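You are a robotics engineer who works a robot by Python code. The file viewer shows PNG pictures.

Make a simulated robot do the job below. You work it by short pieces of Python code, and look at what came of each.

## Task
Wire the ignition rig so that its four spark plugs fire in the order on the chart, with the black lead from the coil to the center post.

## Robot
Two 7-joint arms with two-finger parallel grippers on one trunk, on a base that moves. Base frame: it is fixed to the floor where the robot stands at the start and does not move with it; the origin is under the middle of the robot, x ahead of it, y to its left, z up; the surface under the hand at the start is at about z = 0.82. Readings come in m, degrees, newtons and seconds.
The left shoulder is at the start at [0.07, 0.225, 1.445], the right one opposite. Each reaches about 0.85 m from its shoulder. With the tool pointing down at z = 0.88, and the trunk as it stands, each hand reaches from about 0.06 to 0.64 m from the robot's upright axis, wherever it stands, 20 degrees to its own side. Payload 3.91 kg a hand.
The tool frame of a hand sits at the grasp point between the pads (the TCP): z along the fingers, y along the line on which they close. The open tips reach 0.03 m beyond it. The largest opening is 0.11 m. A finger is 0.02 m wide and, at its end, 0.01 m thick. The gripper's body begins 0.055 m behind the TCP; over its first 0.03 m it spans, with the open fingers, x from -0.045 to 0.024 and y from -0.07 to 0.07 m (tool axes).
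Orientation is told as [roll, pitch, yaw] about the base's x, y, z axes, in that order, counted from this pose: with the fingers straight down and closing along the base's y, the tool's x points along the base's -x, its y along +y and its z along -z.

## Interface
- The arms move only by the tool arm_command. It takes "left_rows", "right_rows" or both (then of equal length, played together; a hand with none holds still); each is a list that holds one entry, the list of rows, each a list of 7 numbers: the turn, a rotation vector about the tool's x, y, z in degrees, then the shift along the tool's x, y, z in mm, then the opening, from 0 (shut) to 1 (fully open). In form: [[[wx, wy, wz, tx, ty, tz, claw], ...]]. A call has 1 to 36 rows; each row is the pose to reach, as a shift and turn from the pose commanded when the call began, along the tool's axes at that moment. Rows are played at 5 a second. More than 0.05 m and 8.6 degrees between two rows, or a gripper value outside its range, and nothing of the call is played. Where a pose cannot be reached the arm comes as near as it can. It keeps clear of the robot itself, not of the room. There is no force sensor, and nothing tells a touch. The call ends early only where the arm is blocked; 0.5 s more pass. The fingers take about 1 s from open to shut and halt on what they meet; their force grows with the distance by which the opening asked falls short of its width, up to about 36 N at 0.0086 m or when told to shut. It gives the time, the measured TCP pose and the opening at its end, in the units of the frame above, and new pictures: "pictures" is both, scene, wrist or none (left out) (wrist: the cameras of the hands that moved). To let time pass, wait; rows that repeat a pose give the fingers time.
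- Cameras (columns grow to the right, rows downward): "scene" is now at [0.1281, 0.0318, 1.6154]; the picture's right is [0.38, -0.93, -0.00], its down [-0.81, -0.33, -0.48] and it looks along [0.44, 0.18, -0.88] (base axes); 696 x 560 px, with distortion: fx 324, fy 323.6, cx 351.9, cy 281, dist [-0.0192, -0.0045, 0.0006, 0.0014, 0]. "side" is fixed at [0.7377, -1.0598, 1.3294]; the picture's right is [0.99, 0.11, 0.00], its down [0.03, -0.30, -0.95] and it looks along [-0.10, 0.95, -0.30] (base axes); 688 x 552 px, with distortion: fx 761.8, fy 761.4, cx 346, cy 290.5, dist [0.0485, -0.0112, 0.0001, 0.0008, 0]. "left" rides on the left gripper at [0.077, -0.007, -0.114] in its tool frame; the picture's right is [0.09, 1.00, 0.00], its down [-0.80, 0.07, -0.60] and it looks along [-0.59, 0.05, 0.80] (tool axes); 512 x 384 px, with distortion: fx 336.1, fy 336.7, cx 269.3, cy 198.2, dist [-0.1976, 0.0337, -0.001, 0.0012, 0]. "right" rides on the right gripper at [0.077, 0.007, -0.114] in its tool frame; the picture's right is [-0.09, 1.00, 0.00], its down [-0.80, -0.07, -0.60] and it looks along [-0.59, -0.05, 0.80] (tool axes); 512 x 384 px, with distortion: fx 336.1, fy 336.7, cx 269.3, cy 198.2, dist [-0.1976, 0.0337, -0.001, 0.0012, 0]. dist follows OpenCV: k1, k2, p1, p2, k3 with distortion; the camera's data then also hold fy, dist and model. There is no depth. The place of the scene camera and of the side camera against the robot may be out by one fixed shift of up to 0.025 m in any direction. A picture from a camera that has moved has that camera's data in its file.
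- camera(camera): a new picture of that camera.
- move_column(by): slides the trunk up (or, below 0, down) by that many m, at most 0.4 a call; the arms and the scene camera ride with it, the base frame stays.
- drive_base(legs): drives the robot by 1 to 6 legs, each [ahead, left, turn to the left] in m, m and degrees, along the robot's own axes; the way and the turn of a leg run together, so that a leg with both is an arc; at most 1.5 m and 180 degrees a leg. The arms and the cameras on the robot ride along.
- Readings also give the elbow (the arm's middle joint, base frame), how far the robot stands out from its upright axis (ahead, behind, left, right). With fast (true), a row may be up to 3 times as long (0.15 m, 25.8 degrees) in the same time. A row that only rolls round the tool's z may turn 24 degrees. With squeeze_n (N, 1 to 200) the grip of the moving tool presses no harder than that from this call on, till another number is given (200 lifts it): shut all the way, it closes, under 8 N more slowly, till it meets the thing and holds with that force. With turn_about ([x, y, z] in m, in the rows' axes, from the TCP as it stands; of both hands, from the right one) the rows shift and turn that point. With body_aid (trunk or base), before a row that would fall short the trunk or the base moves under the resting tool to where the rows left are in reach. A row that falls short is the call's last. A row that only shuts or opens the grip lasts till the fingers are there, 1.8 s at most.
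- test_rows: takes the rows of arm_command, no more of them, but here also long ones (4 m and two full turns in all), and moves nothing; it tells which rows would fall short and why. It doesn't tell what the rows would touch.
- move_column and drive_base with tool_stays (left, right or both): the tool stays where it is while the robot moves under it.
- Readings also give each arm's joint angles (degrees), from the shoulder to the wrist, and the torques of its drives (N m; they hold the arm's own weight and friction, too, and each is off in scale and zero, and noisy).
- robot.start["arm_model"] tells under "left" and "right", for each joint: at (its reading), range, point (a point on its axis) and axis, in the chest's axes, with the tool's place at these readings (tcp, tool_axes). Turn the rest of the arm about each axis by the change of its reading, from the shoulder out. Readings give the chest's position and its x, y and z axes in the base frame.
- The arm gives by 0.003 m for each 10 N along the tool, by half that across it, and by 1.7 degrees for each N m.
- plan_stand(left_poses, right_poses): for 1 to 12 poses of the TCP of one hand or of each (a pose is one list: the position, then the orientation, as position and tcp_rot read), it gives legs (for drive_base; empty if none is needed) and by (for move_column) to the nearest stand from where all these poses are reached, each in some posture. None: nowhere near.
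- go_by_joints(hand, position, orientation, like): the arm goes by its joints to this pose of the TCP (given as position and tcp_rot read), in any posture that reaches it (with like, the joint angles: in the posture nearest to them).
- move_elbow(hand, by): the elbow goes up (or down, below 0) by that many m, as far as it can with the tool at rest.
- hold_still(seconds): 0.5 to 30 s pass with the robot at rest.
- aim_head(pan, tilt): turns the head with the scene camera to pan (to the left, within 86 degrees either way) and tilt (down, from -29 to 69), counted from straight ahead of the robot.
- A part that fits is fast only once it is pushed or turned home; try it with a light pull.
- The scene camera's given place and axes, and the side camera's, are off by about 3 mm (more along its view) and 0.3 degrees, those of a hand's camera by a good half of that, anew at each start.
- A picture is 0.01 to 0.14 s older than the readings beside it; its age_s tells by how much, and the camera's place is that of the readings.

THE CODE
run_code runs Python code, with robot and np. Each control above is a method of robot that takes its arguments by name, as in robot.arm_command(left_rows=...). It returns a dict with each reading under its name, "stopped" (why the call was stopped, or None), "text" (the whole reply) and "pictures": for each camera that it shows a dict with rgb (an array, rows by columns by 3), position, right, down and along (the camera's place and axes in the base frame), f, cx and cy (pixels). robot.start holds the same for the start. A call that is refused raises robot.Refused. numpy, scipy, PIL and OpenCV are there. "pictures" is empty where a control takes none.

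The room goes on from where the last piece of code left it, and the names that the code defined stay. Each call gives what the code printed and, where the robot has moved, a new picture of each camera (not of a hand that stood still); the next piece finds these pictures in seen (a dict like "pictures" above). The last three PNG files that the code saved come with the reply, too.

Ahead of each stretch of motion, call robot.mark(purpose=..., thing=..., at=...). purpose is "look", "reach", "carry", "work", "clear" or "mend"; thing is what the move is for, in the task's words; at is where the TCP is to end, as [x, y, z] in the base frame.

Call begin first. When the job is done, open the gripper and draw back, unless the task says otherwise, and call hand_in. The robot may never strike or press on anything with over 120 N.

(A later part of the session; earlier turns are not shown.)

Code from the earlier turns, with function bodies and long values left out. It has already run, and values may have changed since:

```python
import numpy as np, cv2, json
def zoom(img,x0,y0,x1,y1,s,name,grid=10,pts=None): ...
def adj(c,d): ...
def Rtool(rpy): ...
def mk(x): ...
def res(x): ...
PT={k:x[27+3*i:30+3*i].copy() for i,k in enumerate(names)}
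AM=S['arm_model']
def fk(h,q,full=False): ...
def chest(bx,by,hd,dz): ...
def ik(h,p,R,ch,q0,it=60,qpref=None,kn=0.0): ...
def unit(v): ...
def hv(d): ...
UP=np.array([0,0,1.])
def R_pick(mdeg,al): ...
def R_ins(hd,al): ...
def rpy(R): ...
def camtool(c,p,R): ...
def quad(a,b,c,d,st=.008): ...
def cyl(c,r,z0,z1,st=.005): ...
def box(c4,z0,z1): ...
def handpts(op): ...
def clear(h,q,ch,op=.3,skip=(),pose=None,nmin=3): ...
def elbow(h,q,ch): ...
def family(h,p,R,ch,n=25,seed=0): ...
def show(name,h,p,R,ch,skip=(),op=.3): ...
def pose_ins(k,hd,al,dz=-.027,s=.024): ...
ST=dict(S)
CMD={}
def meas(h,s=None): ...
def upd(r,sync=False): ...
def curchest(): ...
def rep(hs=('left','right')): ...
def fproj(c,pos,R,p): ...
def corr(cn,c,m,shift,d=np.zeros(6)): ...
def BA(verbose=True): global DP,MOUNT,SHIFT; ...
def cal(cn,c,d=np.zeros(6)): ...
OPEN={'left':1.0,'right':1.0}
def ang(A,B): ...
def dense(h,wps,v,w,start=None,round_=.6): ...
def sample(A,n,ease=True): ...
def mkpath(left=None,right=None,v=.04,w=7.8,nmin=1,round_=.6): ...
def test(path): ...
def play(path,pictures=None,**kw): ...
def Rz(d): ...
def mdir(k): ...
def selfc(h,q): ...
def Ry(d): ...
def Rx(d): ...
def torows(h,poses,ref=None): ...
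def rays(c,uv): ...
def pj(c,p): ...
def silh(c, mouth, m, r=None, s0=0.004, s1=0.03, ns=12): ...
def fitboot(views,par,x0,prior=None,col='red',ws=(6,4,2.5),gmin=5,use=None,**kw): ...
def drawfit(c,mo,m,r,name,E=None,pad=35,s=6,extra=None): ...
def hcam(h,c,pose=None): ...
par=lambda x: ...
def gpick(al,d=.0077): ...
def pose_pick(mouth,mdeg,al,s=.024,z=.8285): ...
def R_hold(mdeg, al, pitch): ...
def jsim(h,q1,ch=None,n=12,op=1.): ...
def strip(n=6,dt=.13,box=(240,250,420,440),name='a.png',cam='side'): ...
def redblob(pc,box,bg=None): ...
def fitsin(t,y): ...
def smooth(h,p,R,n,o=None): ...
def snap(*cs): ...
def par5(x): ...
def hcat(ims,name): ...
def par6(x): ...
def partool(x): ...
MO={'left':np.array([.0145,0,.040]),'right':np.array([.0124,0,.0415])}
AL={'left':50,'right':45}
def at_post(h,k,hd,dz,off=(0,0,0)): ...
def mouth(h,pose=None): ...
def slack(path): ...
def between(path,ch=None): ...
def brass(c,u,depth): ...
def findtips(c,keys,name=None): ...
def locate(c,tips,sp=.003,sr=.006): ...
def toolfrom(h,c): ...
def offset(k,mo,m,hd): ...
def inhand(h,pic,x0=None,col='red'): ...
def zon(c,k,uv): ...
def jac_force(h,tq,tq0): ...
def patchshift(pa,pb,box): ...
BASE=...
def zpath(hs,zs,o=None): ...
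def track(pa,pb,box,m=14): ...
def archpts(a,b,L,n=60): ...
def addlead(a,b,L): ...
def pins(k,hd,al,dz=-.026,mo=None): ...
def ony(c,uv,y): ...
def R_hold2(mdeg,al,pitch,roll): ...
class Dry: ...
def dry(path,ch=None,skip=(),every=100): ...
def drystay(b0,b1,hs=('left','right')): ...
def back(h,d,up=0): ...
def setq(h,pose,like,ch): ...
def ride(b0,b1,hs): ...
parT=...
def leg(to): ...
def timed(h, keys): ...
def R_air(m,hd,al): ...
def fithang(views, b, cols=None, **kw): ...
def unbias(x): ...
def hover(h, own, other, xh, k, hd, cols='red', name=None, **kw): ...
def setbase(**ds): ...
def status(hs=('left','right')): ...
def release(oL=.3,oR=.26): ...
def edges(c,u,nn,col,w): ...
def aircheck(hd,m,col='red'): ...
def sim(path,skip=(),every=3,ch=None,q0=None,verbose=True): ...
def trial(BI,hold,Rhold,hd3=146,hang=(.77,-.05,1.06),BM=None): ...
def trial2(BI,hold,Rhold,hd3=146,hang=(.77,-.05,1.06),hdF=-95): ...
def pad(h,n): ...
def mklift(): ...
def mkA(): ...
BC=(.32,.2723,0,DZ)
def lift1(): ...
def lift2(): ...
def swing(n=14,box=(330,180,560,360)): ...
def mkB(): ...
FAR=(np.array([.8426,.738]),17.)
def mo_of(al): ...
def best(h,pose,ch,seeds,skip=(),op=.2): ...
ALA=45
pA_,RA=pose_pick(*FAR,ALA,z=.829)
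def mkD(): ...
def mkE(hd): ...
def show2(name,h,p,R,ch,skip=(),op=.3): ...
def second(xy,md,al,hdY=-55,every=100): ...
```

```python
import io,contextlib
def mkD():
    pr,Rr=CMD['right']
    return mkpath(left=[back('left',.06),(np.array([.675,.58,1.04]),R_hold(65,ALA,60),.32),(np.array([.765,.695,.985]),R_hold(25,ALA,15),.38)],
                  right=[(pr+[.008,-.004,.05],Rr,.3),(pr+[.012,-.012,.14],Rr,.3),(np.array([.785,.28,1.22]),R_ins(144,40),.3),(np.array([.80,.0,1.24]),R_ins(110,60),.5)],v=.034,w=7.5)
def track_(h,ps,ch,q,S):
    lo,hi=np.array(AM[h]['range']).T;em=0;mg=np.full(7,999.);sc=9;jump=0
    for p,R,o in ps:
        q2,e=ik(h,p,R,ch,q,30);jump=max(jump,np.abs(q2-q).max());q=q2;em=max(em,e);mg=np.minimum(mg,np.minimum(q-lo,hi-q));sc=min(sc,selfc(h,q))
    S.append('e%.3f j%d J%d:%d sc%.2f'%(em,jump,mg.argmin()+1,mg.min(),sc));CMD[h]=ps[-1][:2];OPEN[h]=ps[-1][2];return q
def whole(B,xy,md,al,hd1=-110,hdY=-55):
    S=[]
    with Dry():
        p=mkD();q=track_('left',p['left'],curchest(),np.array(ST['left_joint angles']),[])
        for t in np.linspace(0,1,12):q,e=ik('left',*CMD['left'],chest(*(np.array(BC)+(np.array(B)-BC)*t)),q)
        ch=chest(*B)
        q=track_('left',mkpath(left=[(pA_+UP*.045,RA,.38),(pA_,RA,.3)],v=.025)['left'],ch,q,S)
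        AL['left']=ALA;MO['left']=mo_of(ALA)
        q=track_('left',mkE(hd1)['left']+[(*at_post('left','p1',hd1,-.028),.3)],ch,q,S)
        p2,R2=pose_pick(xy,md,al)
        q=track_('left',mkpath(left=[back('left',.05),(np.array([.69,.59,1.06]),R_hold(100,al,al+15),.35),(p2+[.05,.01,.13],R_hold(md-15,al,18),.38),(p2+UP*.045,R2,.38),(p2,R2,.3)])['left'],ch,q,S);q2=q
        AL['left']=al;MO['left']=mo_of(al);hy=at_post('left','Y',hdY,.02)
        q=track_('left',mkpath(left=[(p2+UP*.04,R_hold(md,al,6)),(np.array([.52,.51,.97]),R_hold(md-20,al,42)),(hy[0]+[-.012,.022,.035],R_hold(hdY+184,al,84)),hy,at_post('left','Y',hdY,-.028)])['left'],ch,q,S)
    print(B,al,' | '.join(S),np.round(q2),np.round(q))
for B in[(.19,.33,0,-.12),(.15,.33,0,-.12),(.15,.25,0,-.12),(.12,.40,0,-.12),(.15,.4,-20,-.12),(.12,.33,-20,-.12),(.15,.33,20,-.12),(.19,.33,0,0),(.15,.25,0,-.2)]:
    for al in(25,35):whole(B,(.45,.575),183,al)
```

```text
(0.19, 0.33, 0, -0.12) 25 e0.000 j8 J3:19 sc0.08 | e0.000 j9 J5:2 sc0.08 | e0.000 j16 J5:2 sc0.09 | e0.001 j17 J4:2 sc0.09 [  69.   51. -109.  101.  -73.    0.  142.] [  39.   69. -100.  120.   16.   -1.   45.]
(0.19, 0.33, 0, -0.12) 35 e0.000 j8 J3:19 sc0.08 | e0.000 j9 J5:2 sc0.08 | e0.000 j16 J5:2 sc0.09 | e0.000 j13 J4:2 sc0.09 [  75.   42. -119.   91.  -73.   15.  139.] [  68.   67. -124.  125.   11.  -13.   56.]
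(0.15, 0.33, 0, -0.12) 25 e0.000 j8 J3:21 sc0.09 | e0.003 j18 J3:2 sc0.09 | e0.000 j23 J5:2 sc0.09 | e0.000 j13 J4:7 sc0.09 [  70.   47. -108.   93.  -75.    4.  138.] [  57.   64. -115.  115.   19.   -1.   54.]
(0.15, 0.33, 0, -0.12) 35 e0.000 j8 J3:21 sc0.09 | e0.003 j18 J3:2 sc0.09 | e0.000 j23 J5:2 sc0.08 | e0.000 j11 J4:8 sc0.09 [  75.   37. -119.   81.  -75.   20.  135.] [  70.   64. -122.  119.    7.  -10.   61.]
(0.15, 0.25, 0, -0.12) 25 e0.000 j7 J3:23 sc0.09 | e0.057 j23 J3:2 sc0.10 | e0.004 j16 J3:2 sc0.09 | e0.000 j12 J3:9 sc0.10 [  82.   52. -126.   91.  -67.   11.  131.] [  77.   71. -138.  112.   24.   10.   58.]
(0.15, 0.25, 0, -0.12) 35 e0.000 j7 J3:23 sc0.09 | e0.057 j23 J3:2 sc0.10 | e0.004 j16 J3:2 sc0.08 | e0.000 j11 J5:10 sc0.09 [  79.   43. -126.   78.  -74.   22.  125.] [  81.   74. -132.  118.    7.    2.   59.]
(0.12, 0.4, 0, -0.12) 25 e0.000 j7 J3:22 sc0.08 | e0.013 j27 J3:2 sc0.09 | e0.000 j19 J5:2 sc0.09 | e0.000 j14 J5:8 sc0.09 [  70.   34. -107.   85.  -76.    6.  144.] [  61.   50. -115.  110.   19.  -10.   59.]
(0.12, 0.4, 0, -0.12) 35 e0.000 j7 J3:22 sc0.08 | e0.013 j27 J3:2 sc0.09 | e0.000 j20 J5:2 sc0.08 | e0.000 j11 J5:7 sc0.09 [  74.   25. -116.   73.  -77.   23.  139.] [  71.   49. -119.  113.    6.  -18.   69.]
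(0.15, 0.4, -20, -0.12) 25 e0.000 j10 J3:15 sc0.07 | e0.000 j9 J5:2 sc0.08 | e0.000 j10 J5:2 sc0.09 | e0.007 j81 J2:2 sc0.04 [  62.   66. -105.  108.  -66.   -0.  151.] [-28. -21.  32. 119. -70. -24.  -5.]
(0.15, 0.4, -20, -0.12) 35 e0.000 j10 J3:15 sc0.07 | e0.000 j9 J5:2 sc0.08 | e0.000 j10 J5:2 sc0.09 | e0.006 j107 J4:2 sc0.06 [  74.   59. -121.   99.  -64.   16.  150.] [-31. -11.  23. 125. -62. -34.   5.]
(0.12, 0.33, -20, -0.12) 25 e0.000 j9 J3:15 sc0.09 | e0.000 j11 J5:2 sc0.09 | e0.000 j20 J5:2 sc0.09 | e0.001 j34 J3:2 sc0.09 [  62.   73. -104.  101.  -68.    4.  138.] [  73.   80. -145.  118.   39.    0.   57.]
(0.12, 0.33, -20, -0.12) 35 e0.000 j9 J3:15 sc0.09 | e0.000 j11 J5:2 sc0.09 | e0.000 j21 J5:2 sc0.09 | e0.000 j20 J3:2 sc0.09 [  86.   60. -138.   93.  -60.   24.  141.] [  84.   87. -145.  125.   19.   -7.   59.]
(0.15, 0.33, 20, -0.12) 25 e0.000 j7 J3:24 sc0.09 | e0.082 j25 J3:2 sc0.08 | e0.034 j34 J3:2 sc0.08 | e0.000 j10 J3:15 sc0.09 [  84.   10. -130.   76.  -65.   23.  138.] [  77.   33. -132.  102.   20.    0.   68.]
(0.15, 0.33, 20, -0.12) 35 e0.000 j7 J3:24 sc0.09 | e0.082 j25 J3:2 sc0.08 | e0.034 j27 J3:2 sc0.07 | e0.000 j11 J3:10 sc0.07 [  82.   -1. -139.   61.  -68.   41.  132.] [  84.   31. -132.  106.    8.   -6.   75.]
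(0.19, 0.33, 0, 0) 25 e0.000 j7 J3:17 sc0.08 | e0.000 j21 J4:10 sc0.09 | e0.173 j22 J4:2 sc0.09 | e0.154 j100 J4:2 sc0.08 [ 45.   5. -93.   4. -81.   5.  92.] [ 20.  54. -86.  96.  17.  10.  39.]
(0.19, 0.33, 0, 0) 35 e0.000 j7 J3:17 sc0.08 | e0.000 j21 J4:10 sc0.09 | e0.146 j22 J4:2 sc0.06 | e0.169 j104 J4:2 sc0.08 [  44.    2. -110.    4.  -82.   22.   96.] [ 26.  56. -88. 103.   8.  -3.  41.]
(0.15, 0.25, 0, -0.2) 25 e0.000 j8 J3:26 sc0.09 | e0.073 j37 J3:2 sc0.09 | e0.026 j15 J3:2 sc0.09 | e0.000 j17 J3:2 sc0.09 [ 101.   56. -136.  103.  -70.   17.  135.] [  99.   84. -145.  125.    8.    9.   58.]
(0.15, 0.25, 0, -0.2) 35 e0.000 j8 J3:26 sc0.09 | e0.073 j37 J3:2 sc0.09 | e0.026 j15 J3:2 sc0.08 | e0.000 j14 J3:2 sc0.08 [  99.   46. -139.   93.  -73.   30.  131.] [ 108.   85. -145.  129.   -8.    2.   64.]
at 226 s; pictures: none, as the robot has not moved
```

```python
def mkE(hd):
    hp=at_post('left','p1',hd,.02);md=hd+180;p0,R0=CMD['left']
    return mkpath(left=[(p0+[-.004,-.002,.035],R_hold(17,ALA,4)),(np.array([.78,.665,.975]),R_hold(17+(md-17)*.45,ALA,40)),(hp[0]+[.008,.035,.022],R_hold(md-4,ALA,82)),hp],v=.025,w=6.5)
def mkF(p2,R2,md,al): return mkpath(left=[back('left',.05),(np.array([.68,.585,1.05]),R_hold(105,al,al+8),.35),(p2+[.05,.01,.13],R_hold(md-15,al,18),.38),(p2+UP*.045,R2,.38)])
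def mkG(md,al,hdY):
    hy=at_post('left','Y',hdY,.02);p2=CMD['left'][0]
    return mkpath(left=[(p2+[.008,0,.04],R_hold(md,al,6)),(np.array([.545,.52,.96]),R_hold(md-25,al,40)),(hy[0]+[-.008,.025,.025],R_hold(hdY+184,al,82)),hy],v=.025,w=6.5)
def whole(B,xy,md,al,hd1=-110,hdY=-55):
    S=[]
    with Dry():
        p=mkD();q=track_('left',p['left'],curchest(),np.array(ST['left_joint angles']),[])
        for t in np.linspace(0,1,12):q,e=ik('left',*CMD['left'],chest(*(np.array(BC)+(np.array(B)-BC)*t)),q)
        ch=chest(*B)
        q=track_('left',mkpath(left=[(pA_+UP*.045,RA,.38),(pA_,RA,.3)],v=.025)['left'],ch,q,S)
        AL['left']=ALA;MO['left']=mo_of(ALA)
        q=track_('left',mkE(hd1)['left']+[(*at_post('left','p1',hd1,-.028),.3)],ch,q,S);q1=q
        p2,R2=pose_pick(xy,md,al)
        q=track_('left',mkF(p2,R2,md,al)['left']+[(p2,R2,.3)],ch,q,S);q2=q
        AL['left']=al;MO['left']=mo_of(al)
        q=track_('left',mkG(md,al,hdY)['left']+[(*at_post('left','Y',hdY,-.028),.1)],ch,q,S)
    print(B[:3],al,hd1,' | '.join(S),np.round(q1),np.round(q2),np.round(q))
for B in[(.18,.35,0,-.12),(.16,.36,-5,-.12),(.16,.33,-10,-.12),(.15,.38,-8,-.12)]:
    for hd1 in(-95,-110):whole(B,(.45,.575),183,32,hd1,-60)
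```

```text
(0.18, 0.35, 0) 32 -95 e0.000 j8 J3:19 sc0.08 | e0.000 j9 J5:2 sc0.08 | e0.000 j10 J5:2 sc0.09 | e0.000 j9 J4:7 sc0.09 [ 69.  42. -81.  60. -69.  34.  12.] [  73.   42. -115.   92.  -73.   12.  142.] [  65.   64. -120.  120.   10.   -7.   55.]
(0.18, 0.35, 0) 32 -110 e0.000 j8 J3:19 sc0.08 | e0.000 j9 J5:2 sc0.08 | e0.000 j19 J5:2 sc0.09 | e0.000 j9 J4:7 sc0.09 [  81.   26. -109.   38.  -75.   58.   -8.] [  73.   42. -115.   92.  -73.   12.  142.] [  65.   64. -120.  120.   10.   -7.   55.]
(0.16, 0.36, -5) 32 -95 e0.000 j8 J3:19 sc0.08 | e0.000 j9 J5:3 sc0.08 | e0.000 j10 J5:2 sc0.09 | e0.000 j9 J4:7 sc0.09 [ 69.  47. -82.  61. -66.  36.  14.] [  73.   46. -115.   92.  -72.   13.  143.] [  66.   66. -121.  120.   12.   -8.   56.]
(0.16, 0.36, -5) 32 -110 e0.000 j8 J3:19 sc0.08 | e0.000 j9 J5:2 sc0.08 | e0.000 j18 J5:2 sc0.09 | e0.000 j9 J4:7 sc0.09 [  80.   30. -108.   38.  -74.   58.   -7.] [  73.   46. -115.   92.  -72.   13.  143.] [  66.   66. -121.  120.   12.   -8.   56.]
(0.16, 0.33, -10) 32 -95 e0.000 j9 J3:18 sc0.08 | e0.000 j9 J5:5 sc0.09 | e0.000 j9 J5:2 sc0.09 | e0.000 j9 J4:5 sc0.09 [ 71.  58. -89.  66. -61.  41.  16.] [  76.   56. -121.   96.  -68.   13.  141.] [  73.   76. -132.  123.   17.   -3.   55.]
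(0.16, 0.33, -10) 32 -110 e0.000 j9 J3:18 sc0.08 | e0.000 j10 J5:2 sc0.09 | e0.000 j15 J5:2 sc0.09 | e0.000 j9 J4:5 sc0.09 [  81.   43. -109.   45.  -73.   57.   -8.] [  76.   56. -121.   96.  -68.   13.  141.] [  73.   76. -132.  123.   17.   -3.   55.]
(0.15, 0.38, -8) 32 -95 e0.000 j8 J3:19 sc0.08 | e0.000 j9 J5:4 sc0.08 | e0.000 j10 J5:2 sc0.09 | e0.000 j9 J4:8 sc0.09 [ 68.  50. -82.  63. -63.  35.  18.] [  72.   47. -114.   93.  -71.   13.  145.] [  66.   66. -121.  120.   14.  -10.   58.]
(0.15, 0.38, -8) 32 -110 e0.000 j8 J3:19 sc0.08 | e0.000 j9 J5:2 sc0.08 | e0.000 j15 J5:2 sc0.09 | e0.000 j9 J4:8 sc0.09 [  79.   34. -104.   41.  -73.   54.   -4.] [  72.   47. -114.   93.  -71.   13.  145.] [  65.   66. -121.  120.   14.  -10.   58.]
at 226 s; pictures: none, as the robot has not moved
```

```python
def mkD():
    pr,Rr=CMD['right']
    return mkpath(left=[back('left',.06),(np.array([.675,.58,1.04]),R_hold(65,ALA,58),.32),(np.array([.765,.695,.985]),R_hold(25,ALA,15),.38)],
                  right=[(pr+[.007,-.004,.05],Rr,.3),(pr+[.011,-.010,.14],Rr,.3),(np.array([.783,.28,1.225]),R_ins(144,42),.3),(np.array([.79,-.03,1.23]),R_ins(115,70),.5)],v=.034,w=7.5)
BA_=(.16,.36,-5,-.12)
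with Dry():
    p=mkD();dry(p,skip=('FL','p3','cap'),every=2);between(p)
    drystay(BC,BA_,('left',));ride(BC,BA_,('right',));print(CMD['right'][0],clear('right',np.array(ST['right_joint angles']),chest(*BA_),.5))
pD=mkD();t=test(pD)
```

```text
l 2 [0.638 0.462 0.997] [  91.   83. -117.  126.  -47.   18.   34.] e0.000 [0.44 0.79 1.32] [('h:wFL', 0.034), ('h:C', 0.054)]
   l 4 [0.65  0.504 1.015] [  97.   83. -113.  124.  -60.   18.   28.] e0.000 [0.44 0.79 1.33] [('h:p1', 0.068), ('h:wNR', 0.073)]
   l 6 [0.664 0.547 1.029] [ 101.   81. -112.  121.  -72.   15.   20.] e0.000 [0.45 0.78 1.33] [('h:p1', 0.054), ('h:block', 0.085)]
   l 8 [0.679 0.584 1.036] [ 104.   80. -111.  119.  -79.    9.   12.] e0.000 [0.46 0.78 1.34] [('h:p1', 0.061), ('h:block', 0.092)]
   l 10 [0.698 0.609 1.026] [ 103.   79. -112.  118.  -78.    0.    3.] e0.000 [0.46 0.78 1.34] [('h:p1', 0.061), ('h:block', 0.085)]
   l 12 [0.716 0.633 1.015] [ 103.   80. -114.  117.  -74.  -10.   -8.] e0.000 [0.45 0.78 1.33] [('h:p1', 0.075), ('h:block', 0.079)]
   l 14 [0.735 0.656 1.003] [ 101.   82. -116.  117.  -68.  -19.  -20.] e0.000 [0.44 0.79 1.33] [('h:block', 0.079), ('h:p1', 0.09)]
   l 16 [0.753 0.68  0.992] [  99.   85. -118.  116.  -57.  -27.  -35.] e0.000 [0.43 0.79 1.32] [('h:block', 0.088), ('h:p1', 0.096)]
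   l 18 [0.765 0.695 0.985] [  97.   87. -120.  115.  -48.  -31.  -47.] e0.000 [0.42 0.79 1.32] [('h:block', 0.098), ('h:p1', 0.099)]
left worst ('h:C', 0.016, 0) ('a:wNR', 0.094, 0) self 0.08 err (0.0, 18)
   r 2 [0.775 0.322 1.044] [  94.    2. -119.   57.  -61.   69.    7.] e0.000 [0.69 0.05 1.34] [('h:wFL', 0.015), ('h:wFR', 0.022)]
   r 4 [0.778 0.316 1.108] [ 101.    4. -117.   62.  -65.   72.    8.] e0.000 [0.69 0.04 1.38] [('h:wFL', 0.026), ('h:wFR', 0.036)]
   r 6 [0.781 0.298 1.171] [ 109.    8. -116.   66.  -69.   75.    8.] e0.000 [0.68 0.02 1.41] [('h:wFR', 0.032), ('a:wall', 0.039)]
   r 8 [0.783 0.269 1.221] [ 116.   12. -118.   69.  -73.   78.    8.] e0.000 [ 0.66 -0.    1.45] [('a:wall', 0.044), ('h:wFR', 0.064)]
   r 10 [0.785 0.207 1.226] [ 119.   22. -116.   78.  -77.   71.    9.] e0.000 [ 0.64 -0.06  1.46] [('a:wall', 0.063), ('h:wall', 0.081)]
   r 12 [0.786 0.141 1.227] [ 123.   32. -119.   84.  -80.   64.    9.] e0.000 [ 0.61 -0.1   1.46] [('a:wall', 0.083), ('h:wall', 0.096)]
   r 14 [0.788 0.076 1.228] [ 129.   40. -124.   88.  -82.   59.    9.] e0.000 [ 0.58 -0.14  1.47] [('a:wall', 0.103), ('h:wall', 0.113)]
   r 16 [0.789 0.011 1.229] [ 137.   45. -132.   90.  -82.   55.    8.] e0.000 [ 0.55 -0.16  1.48] [('a:wall', 0.123), ('h:wall', 0.13)]
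   r 18 [ 0.79 -0.03  1.23] [ 141.   47. -138.   90.  -82.   52.    7.] e0.000 [ 0.53 -0.17  1.48] [('a:wall', 0.135), ('h:wall', 0.137)]
right worst ('h:wFL', 0.014, 1) ('a:wall', 0.037, 4) self 0.118 err (0.0, 18)
arm to arm [0.11 0.14 0.17 0.22 0.27 0.34 0.34 0.34 0.34 0.34]
stay left [  94.   59. -116.   92.  -53.  -25.  -30.] 0.0 [0.44 0.81 1.33] ('h:block', 0.098)
[0.6019 0.0179 1.23  ] [('a:wall', 0.324), ('a:wFR', 0.365), ('a:chart', 0.368)]
TEST every row is in reach
at 226 s; pictures: scene, side
```

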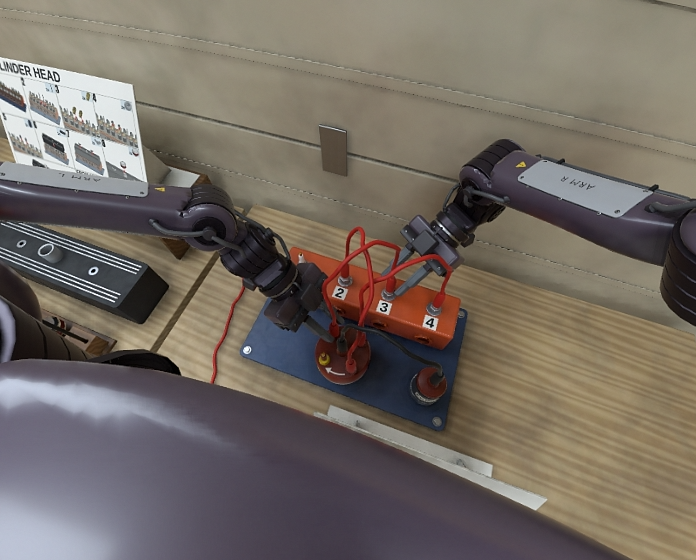

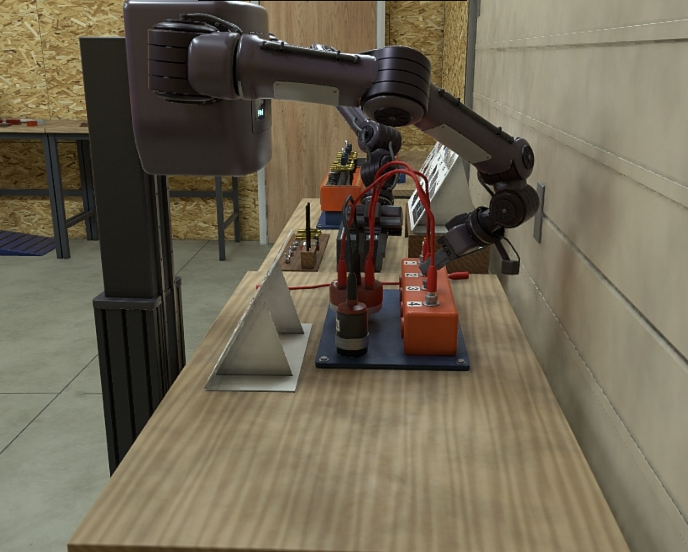

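```python
def mkD():
    pr,Rr=CMD['right']
    return mkpath(left=[back('left',.06),(np.array([.675,.58,1.04]),R_hold(65,ALA,58),.32),(np.array([.765,.695,.985]),R_hold(25,ALA,15),.38)],
                  right=[(pr+[.007,-.004,.05],Rr,.3),(pr+[.011,-.010,.14],Rr,.3),(np.array([.783,.28,1.225]),R_ins(144,42),.3),(np.array([.79,.12,1.22]),R_ins(134,62),.4),(np.array([.79,-.05,1.18]),R_ins(125,82),.5)],v=.034,w=7.5)
pD=mkD();sim(pD,skip=('FL','p3','cap'),every=100);t=test(pD)
if 'every row' in t:
    robot.mark(purpose='clear',thing='red lead to plug 3',at=[float(v) for v in pD['left'][-1][0]])
    print(play(pD));rep()
```

```text
l 19 [0.765 0.695 0.985] [  97.   87. -120.  115.  -48.  -31.  -47.] e0.000 [0.42 0.79 1.32] [('h:block', 0.098), ('h:p1', 0.099)]
left worst ('h:C', 0.016, 0) ('a:wNR', 0.093, 0) self 0.08 err (0.0, 19)
   r 19 [ 0.79 -0.05  1.18] [ 137.   51. -134.   96.  -82.   35.    1.] e0.000 [ 0.54 -0.18  1.46] [('h:wall', 0.136), ('a:wall', 0.147)]
right worst ('h:wFL', 0.014, 1) ('a:wall', 0.037, 4) self 0.118 err (0.0, 19)
TEST every row is in reach
True
t 231.5 base [0.3183, 0.2644, 0.4] chest [0.3227, 0.2651, 1.3235]
left [0.7638, 0.6946, 0.9865] [-0.4, 30.2, -155.3] open 0.0418 q [98.1, 88.9, -119.7, 116.9, -48.6, -32.0, -47.1] elbow [0.4117, 0.788, 1.3167] cmd-meas mm [ 1.2  0.4 -1.5]
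right [0.7878, -0.0536, 1.1787] [0.1, -8.2, 124.9] open 0.0546 q [142.3, 50.0, -141.4, 98.6, -77.8, 37.3, 2.7] elbow [0.523, -0.1791, 1.4734] cmd-meas mm [2.2 3.6 1.3]
at 231 s; pictures: scene, right, left, side
```

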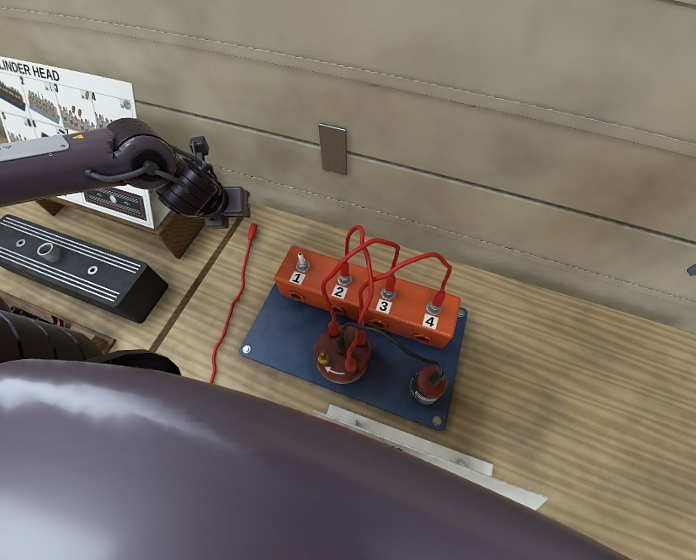

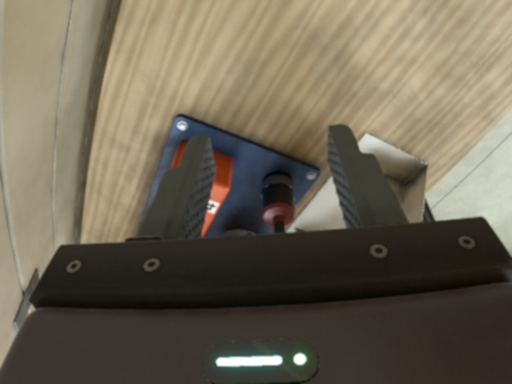

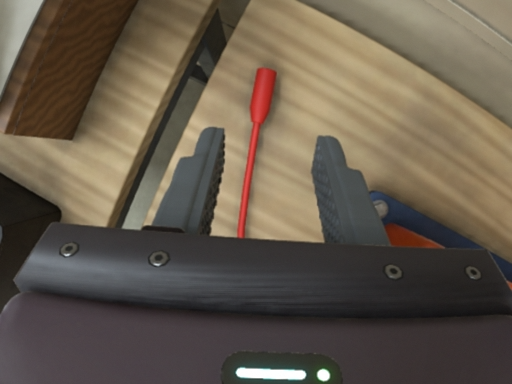

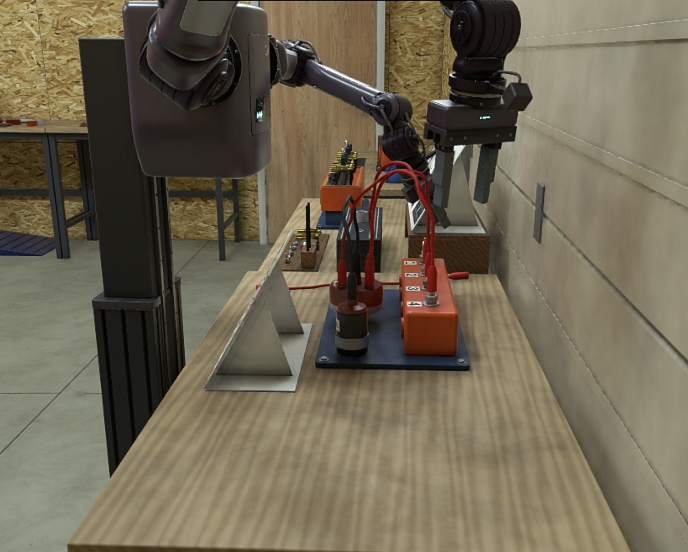

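```python
V=snap('scene','side','left');cc=cal('scene',V['scene']);cs=cal('side',V['side']);cl=hcam('left',V['left'])
for vs in([cc],[cs],[cl]): x,D=fitboot(vs,parT,[.8426,.738,17,.8285],np.array([.01,.01,10,.0003]),ws=(8,4,2.5))
d=Rz(2.5)@np.array([BA_[0]-BC[0],BA_[1]-BC[1],0])
robot.mark(purpose='reach',thing='far boot of the last red lead',at=[float(v) for v in pA_])
oldL=meas('left');offL=CMD['left'][0]-oldL[0]
r=upd(robot.drive_base(legs=[[float(d[0]),float(d[1]),-5.0]],tool_stays='left'));print(r.get('stopped'),r['text'][:200])
for h in CMD:CMD[h]=meas(h)
BC=BA_;rep();print(ST['chest axes'])
```

```text
fit [ 0.8408  0.7364 19.6915  0.8285] n [31] med res px 0.2
fit [ 0.8431  0.7381 14.2883  0.8285] n [31] med res px 0.1
fit [ 0.843   0.7344 18.5364  0.8284] n [31] med res px 0.1
None time: 235.6
left_position: [0.7639, 0.6946, 0.9846]
left_tcp_rot: [-0.3, 30.3, -155.4]
left_opening: 0.0418
left_joint angles: [95.9, 59.5, -117.6, 92.9, -52.5, -25.0, -30.6]
left_joint torques: [15.4
t 235.6 base [0.1579, 0.3513, -4.7] chest [0.1624, 0.3522, 1.3242]
left [0.7639, 0.6946, 0.9846] [-0.3, 30.3, -155.4] open 0.0418 q [95.9, 59.5, -117.6, 92.9, -52.5, -25.0, -30.6] elbow [0.433, 0.8051, 1.3329] cmd-meas mm [0. 0. 0.]
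right [0.5978, -0.0065, 1.1786] [0.0, -8.1, 119.9] open 0.0546 q [142.3, 50.2, -141.5, 98.9, -77.6, 37.1, 2.9] elbow [0.3285, -0.1078, 1.4765] cmd-meas mm [0. 0. 0.]
[[0.9967, -0.0815, -0.0037], [0.0815, 0.9967, -0.0002], [0.0037, -0.0001, 1.0]]
at 236 s; pictures: scene, right, side
```

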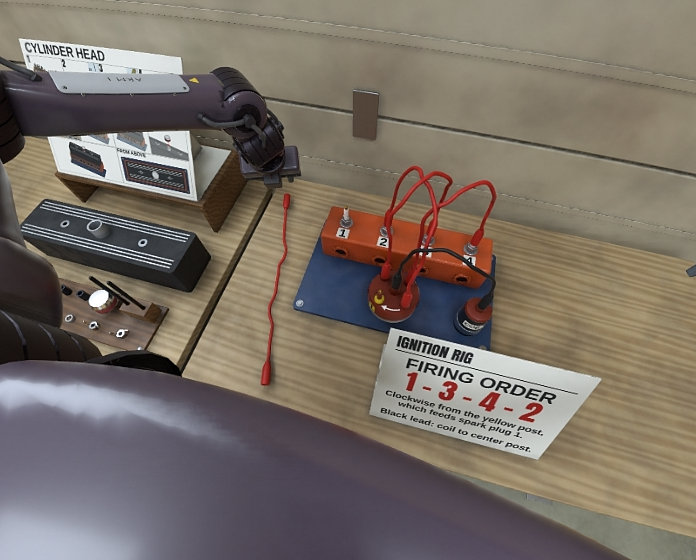

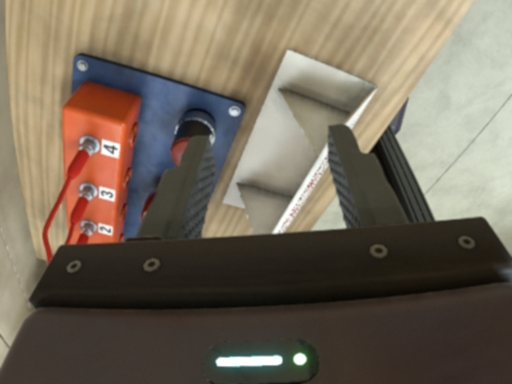

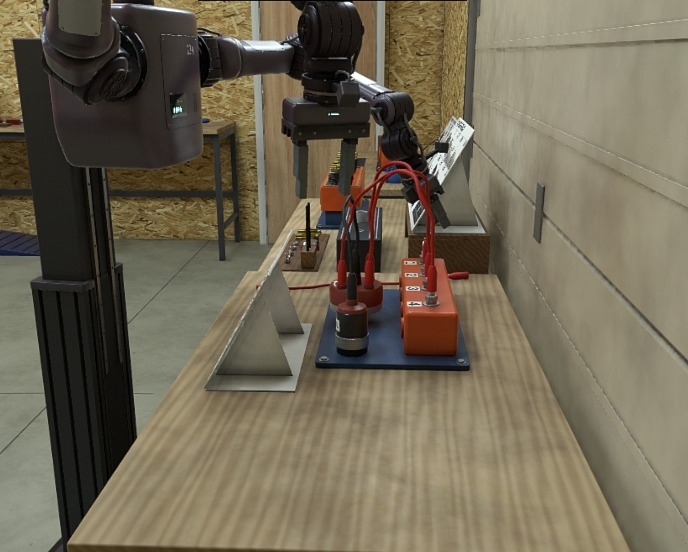

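```python
V=snap('scene','left');VB0=cal('scene',V['scene']);cl=hcam('left',V['left'])
x,D=fitboot([cl],parT,[.8426,.735,18,.8285],np.array([.01,.01,10,.0003]),ws=(8,4,2.5))
pA_,RA=pose_pick(x[:2],x[2],ALA,z=.829)
p=mkpath(left=[(pA_+UP*.04,RA,.36)],v=.028,w=6.5);sim(p,every=100);t=test(p)
if 'every row' in t:
    print(play(p));rep(('left',))
    V=snap('left');cl=hcam('left',V['left'])
    x,D=fitboot([cl],parT,[*x[:3],.8285],np.array([.01,.01,10,.01]),ws=(12,8,4,2.5))
    drawfit(cl,*parT(x),'a.png',pad=50,s=4)
```

```text
fit [ 0.8431  0.7353 18.3837  0.8284] n [31] med res px 0.11
   l 5 [0.807 0.723 0.89 ] [  81.   53. -127.   77.  -15.  -30.  -47.] e0.000 [0.45 0.78 1.28] [('h:table', 0.041), ('h:block', 0.066)]
left worst ('h:table', 0.041, 5) ('a:block', 0.099, 5) self 0.081 err (0.0, 5)
TEST every row is in reach
True
t 238.3 base [0.1581, 0.3513, -4.7] chest [0.1625, 0.3522, 1.3248]
left [0.8056, 0.7237, 0.8906] [-0.2, 45.0, -161.8] open 0.0397 q [79.8, 54.8, -123.5, 79.1, -15.2, -31.6, -49.4] elbow [0.4479, 0.7882, 1.2787] cmd-meas mm [ 1.3 -0.5 -1. ]
fit [ 0.8428  0.734  18.4267  0.8298] n [31] med res px 0.01
at 238 s; pictures: scene, left, side, a.png
```

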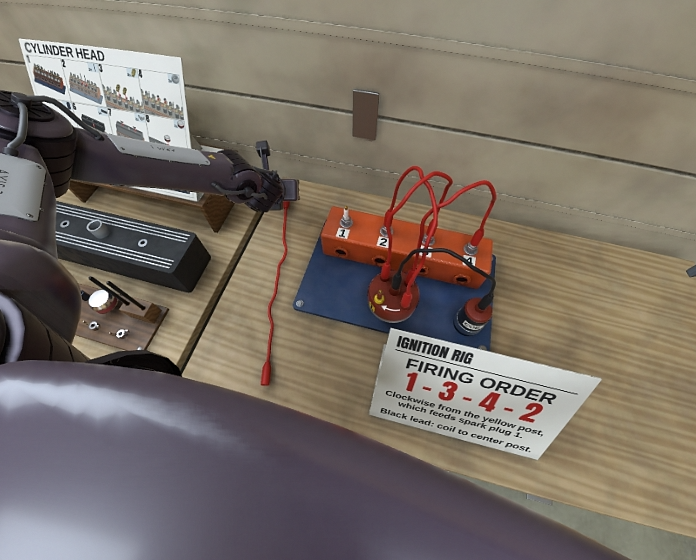

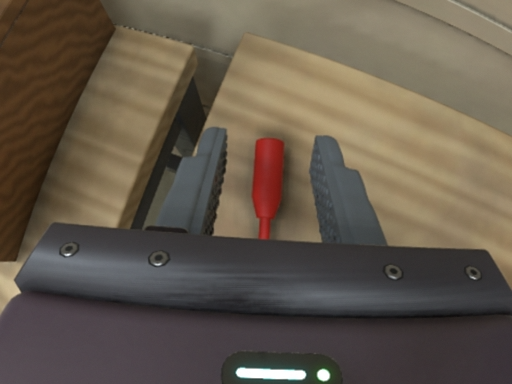

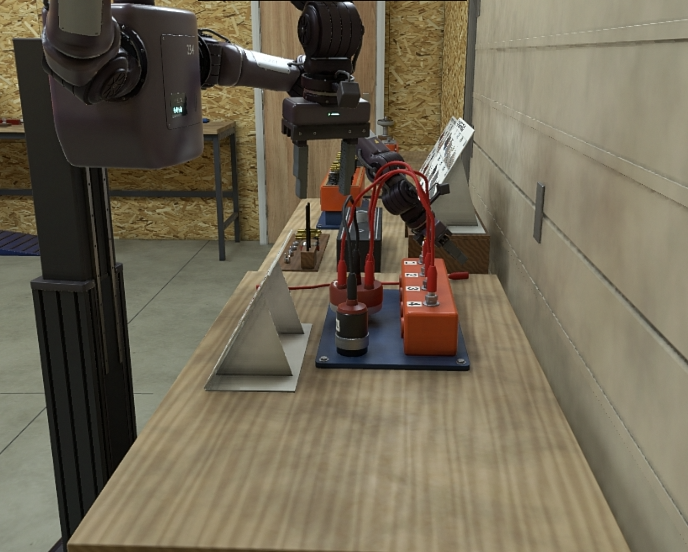

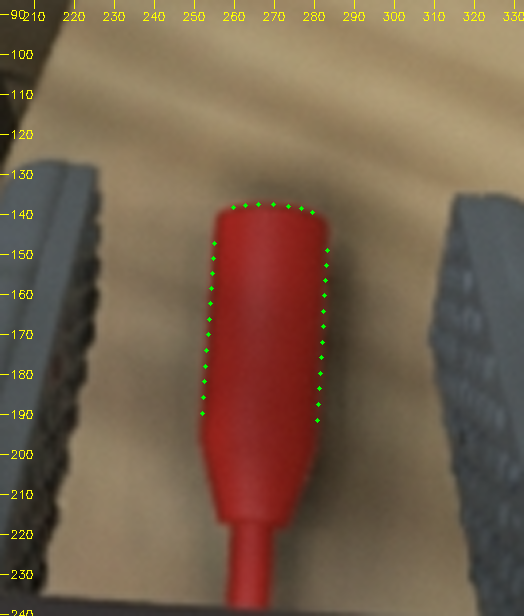

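```python
pA_,RA=pose_pick(x[:2],x[2],ALA,z=.8284)
p=mkpath(left=[(pA_,RA,.3)],v=.016);p['left'].append((pA_,RA,0.0))
print(play(p));rep(('left',))
AL['left']=ALA;MO['left']=mo_of(ALA)
V=snap('left');xl=inhand('left',V['left']);print(MO['left'],unbias(xl))
hd1=-98
with Dry():
    OPEN['left']=.15
    p=mkE(hd1);dry(p,None,('table',),every=3)
    print(np.round([mouth('left',q[:2])[0] for q in p['left']],3))
    dry(mkpath(left=[at_post('left','p1',hd1,-.028)]),None,('p1',))
test(mkE(hd1))
```

```text
True
t 240.2 base [0.1581, 0.3513, -4.7] chest [0.1626, 0.352, 1.3248]
left [0.806, 0.7217, 0.8501] [-0.2, 44.8, -161.8] open 0.0158 q [73.9, 50.0, -123.6, 72.1, -11.1, -30.2, -48.6] elbow [0.4575, 0.7727, 1.2603] cmd-meas mm [ 0.6  0.2 -1.1]
fit [ 0.0137 -0.0006  0.0397 45.0188  0.0014] n [23] med res px 0.1
[0.0124 0.     0.0415] [ 0.0133 -0.0006  0.0406]
   l 3 [0.797 0.706 0.907] [  82.   52. -116.   76.  -37.  -22.  -39.] e0.000 [0.46 0.78 1.29] [('h:block', 0.059), ('h:p1', 0.088)]
   l 6 [0.787 0.683 0.945] [  85.   47. -108.   69.  -60.  -10.  -25.] e0.000 [0.48 0.76 1.3 ] [('h:block', 0.084), ('h:p1', 0.091)]
   l 9 [0.778 0.659 0.98 ] [  87.   40. -104.   57.  -75.    5.  -19.] e0.000 [0.5  0.73 1.31] [('h:block', 0.072), ('h:p1', 0.101)]
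   l 12 [0.766 0.628 1.006] [ 87.  39. -98.  50. -81.  18. -14.] e0.000 [0.5  0.72 1.31] [('h:block', 0.072), ('h:p1', 0.078)]
   l 15 [0.755 0.598 1.032] [ 87.  41. -97.  50. -82.  33.  -4.] e0.000 [0.5  0.73 1.31] [('h:p1', 0.059), ('h:block', 0.089)]
   l 18 [0.743 0.554 1.027] [ 78.  46. -86.  57. -76.  39.   9.] e0.000 [0.48 0.75 1.28] [('h:p1', 0.031), ('h:block', 0.086)]
   l 19 [0.741 0.547 1.023] [ 77.  46. -85.  58. -74.  39.  10.] e0.000 [0.48 0.75 1.28] [('h:p1', 0.026), ('h:block', 0.082)]
left worst ('h:p1', 0.026, 19) ('a:block', 0.078, 0) self 0.083 err (0.0, 19)
[[0.842 0.733 0.836]
 [0.838 0.73  0.855]
 [0.833 0.725 0.868]
 [0.827 0.719 0.878]
 [0.821 0.712 0.888]
 [0.814 0.704 0.898]
 [0.807 0.696 0.909]
 [0.801 0.688 0.919]
 [0.794 0.679 0.93 ]
 [0.787 0.668 0.939]
 [0.781 0.656 0.947]
 [0.775 0.643 0.955]
 [0.769 0.629 0.963]
 [0.764 0.616 0.971]
 [0.758 0.602 0.98 ]
 [0.753 0.588 0.989]
 [0.748 0.574 0.998]
 [0.744 0.556 0.997]
 [0.74  0.535 0.988]
 [0.738 0.527 0.985]]
   l 1 [0.741 0.547 0.975] [ 73.  43. -87.  53. -70.  40.   7.] e0.000 [0.48 0.74 1.26] [('h:block', 0.034), ('h:p2', 0.076)]
left worst ('h:block', 0.034, 1) ('a:poster', 0.108, 1) self 0.122 err (0.0, 1)
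TEST every row is in reach
at 240 s; pictures: scene, left, side
```

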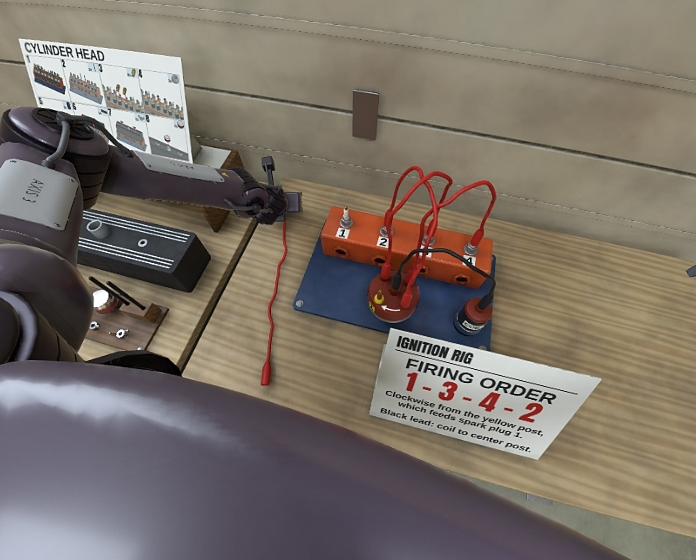

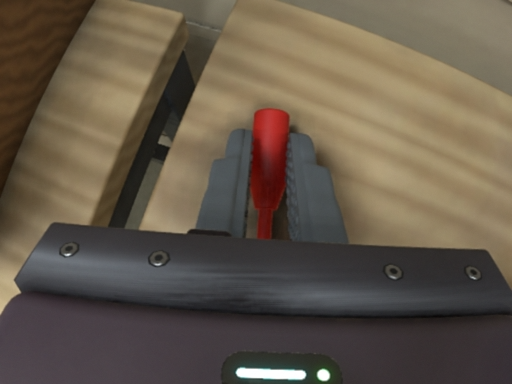

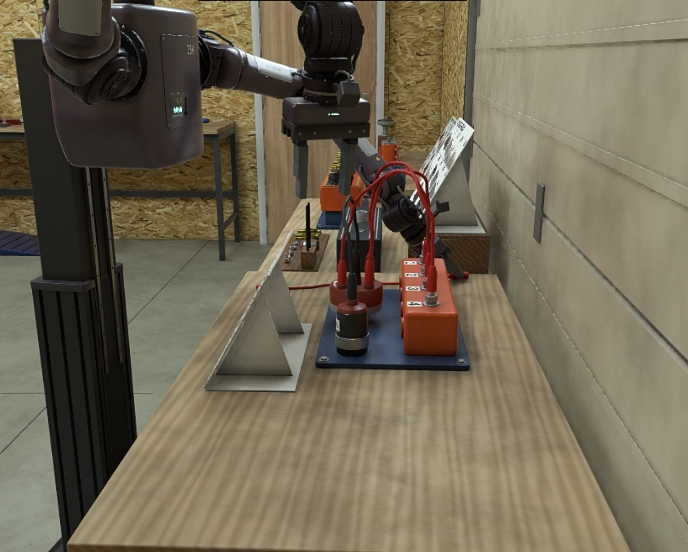

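```python
MO['left']=np.array([.0128,0,.041])
pE=mkE(hd1)
robot.mark(purpose='carry',thing='red lead to plug 1',at=[float(v) for v in pE['left'][-1][0]])
print(play(pE));rep(('left',))
V=snap('left','scene','side');cl=hcam('left',V['left'])
zoom(cl['rgb'],0,0,512,250,2,'a.png',50,pj(cl,np.array([PT[k] for k in('Y','p1')])));
```

```text
True
t 245.3 base [0.1581, 0.3513, -4.7] chest [0.1633, 0.3508, 1.3237]
left [0.7391, 0.5463, 1.0235] [0.1, -44.9, -97.9] open 0.0157 q [83.2, 49.6, -96.7, 66.2, -63.8, 43.9, 19.1] elbow [0.4723, 0.7652, 1.2979] cmd-meas mm [ 1.9  0.3 -0.7]
at 245 s; pictures: scene, left, side, a.png
```

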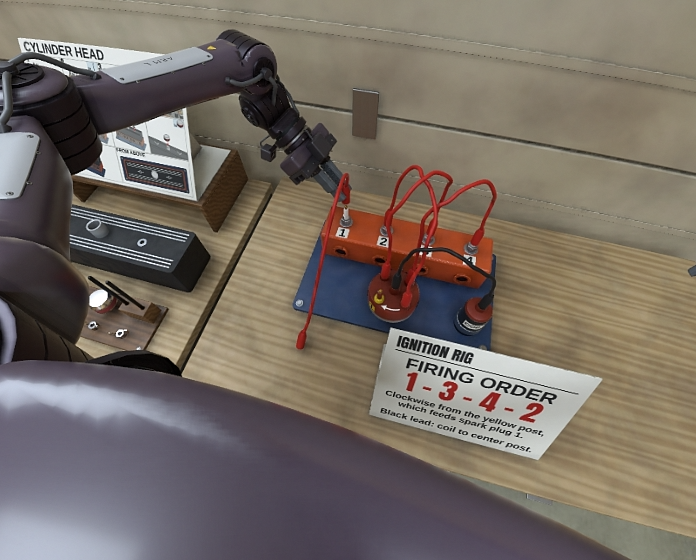

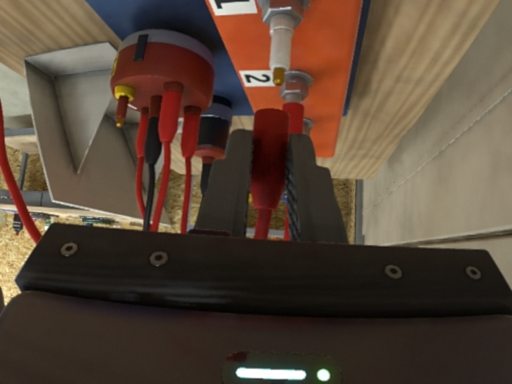

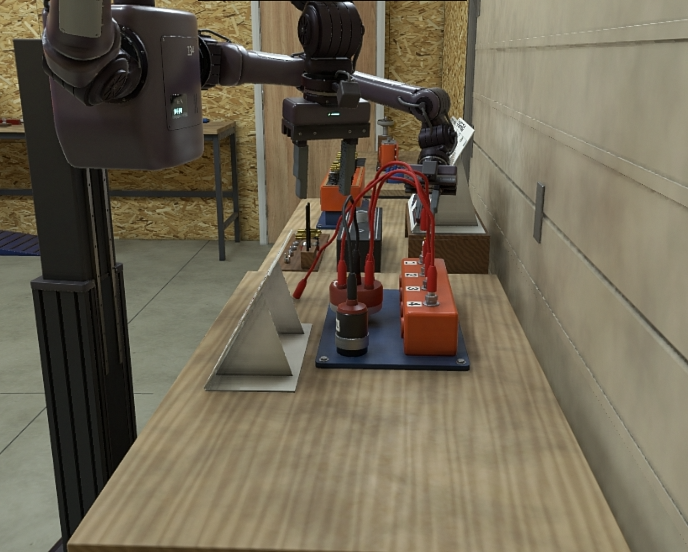

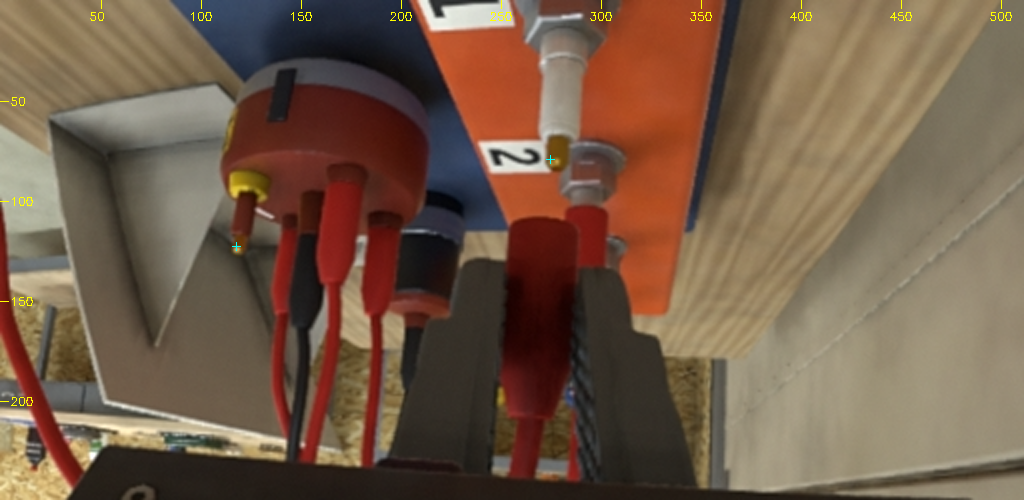

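```python
tl=findtips(cl,['Y','p1'])
cl2=locate(cl,tl)
dL=hover('left',cl2,None,xl,'p1',hd1)
cc=cal('scene',V['scene']);cs=cal('side',V['side'])
mo=PT['p1']+dL
hcat([zoom(cl['rgb'],105,105,135,140,8,None,10,np.array([tl['Y']])),zoom(cl['rgb'],245,55,305,125,5,None,10,np.array([tl['p1']])),zoom(cc['rgb'],325,175,365,230,12,None,10,pj(cc,np.array([PT['p1'],mo,mo+UP*.047,PT['p1']-UP*.026])))],'a.png')
print(pj(cc,np.array([PT['p1'],mo,mo+[0,.002,0]])))
```

```text
Y [117.5 122.8] [119.7 121.2] area 1.34
  p1 [274.8  79.2] [278.6  76.2] area 1.49
locate [-1.6 -0.3  1.5] [-0.03  0.01 -0.11] sd [0.8 1.8 1.4] {'Y': [-0.0, -0.0], 'p1': [-0.0, 0.1]}
p1 mouth-tip mm: xyz [-2.5 -0.2 21.6] depth 0.6 lat -2.4 tilt deg depth 0.1 lat 0.1
[[345.0458 206.4883]
 [344.6336 200.4213]
 [343.7306 200.1965]]
at 245 s; pictures: a.png
```

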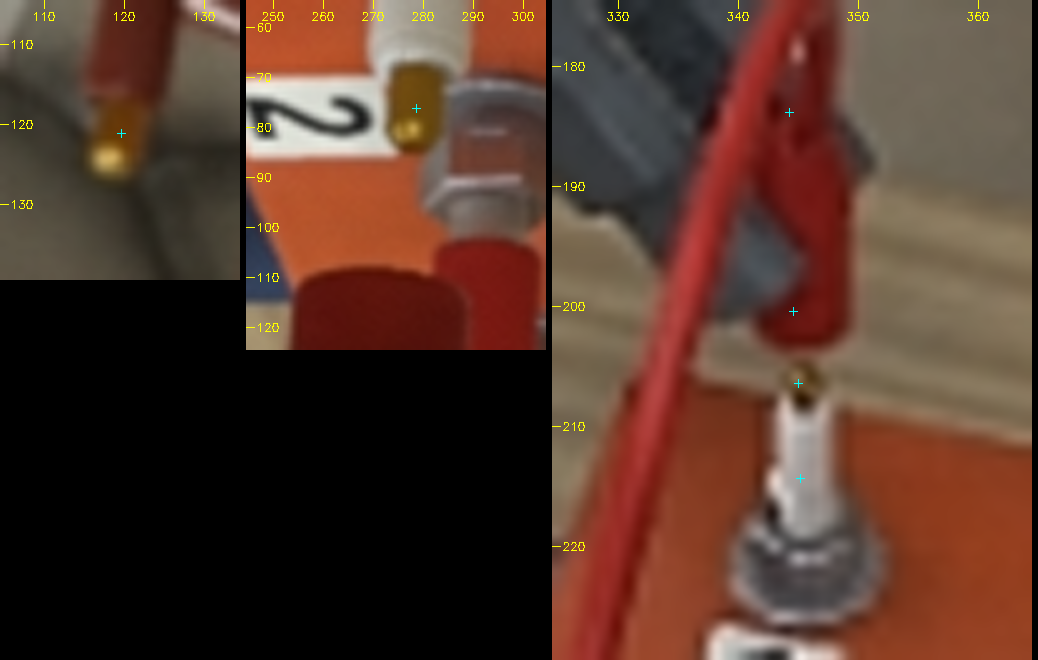

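```python
hs=['left'];setbase(left=np.array([-.0025,-.0007,.0216]))
robot.mark(purpose='work',thing='red lead on plug 1',at=[float(v) for v in BASE['left'][0]+UP*-.027])
print(play(zpath(hs,[.015,.009,.004,-.001,-.007,-.013,-.019,-.024,-.028,-.032,-.035])));status(hs);rep(hs)
```

```text
True
left mouth z by readings -27.4 mm force [-3.   1.6 18.7] open 0.0157
t 248.0 base [0.1581, 0.3513, -4.7] chest [0.1601, 0.3504, 1.3231]
left [0.7414, 0.5473, 0.9745] [0.5, -45.8, -98.3] open 0.0157 q [78.1, 45.2, -98.5, 58.3, -59.8, 46.4, 15.4] elbow [0.4829, 0.7494, 1.2724] cmd-meas mm [ 2.1 -0.  -8.3]
at 248 s; pictures: scene, left, side
```

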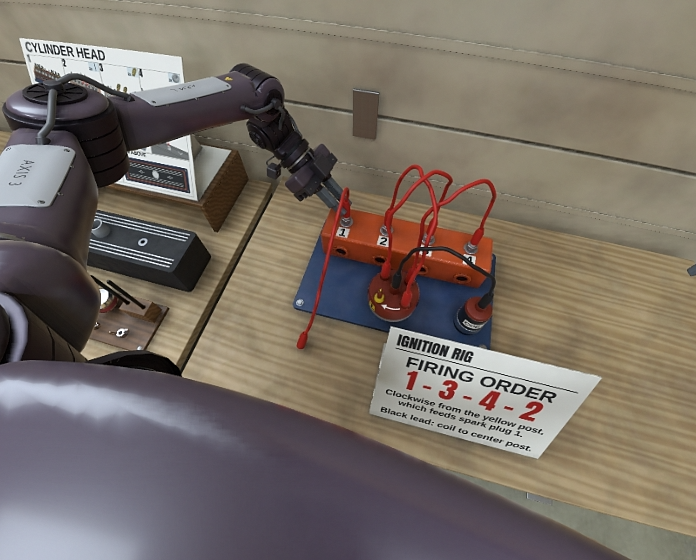

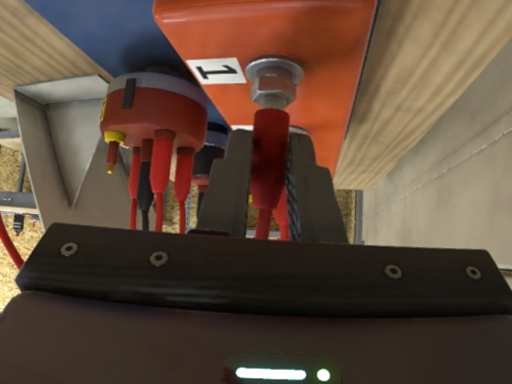

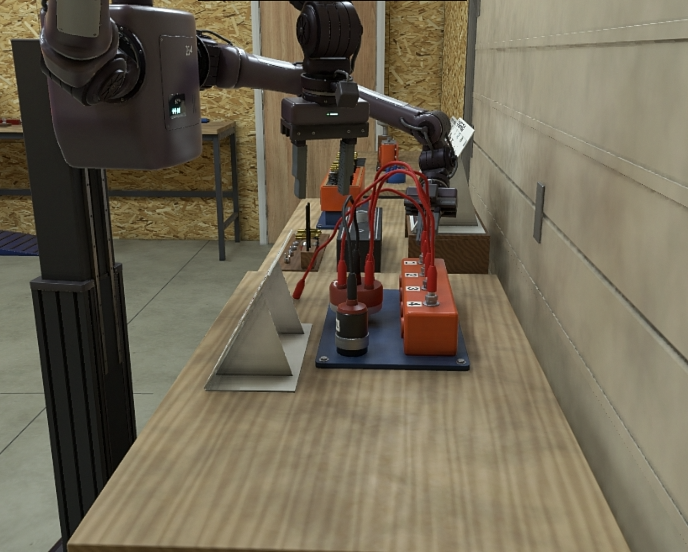

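```python
A0=snap('left')
print(play(zpath(hs,[-.030,-.025,-.0225])));status(hs)
A1=snap('left')
hcat([zoom(A0['left']['rgb'],220,45,330,160,4,None,20),zoom(A1['left']['rgb'],220,45,330,160,4,None,20)],'a.png')
```

```text
True
left mouth z by readings -27.0 mm force [-0.3 -3.8 -8.4] open 0.0157
at 249 s; pictures: scene, side, a.png
```

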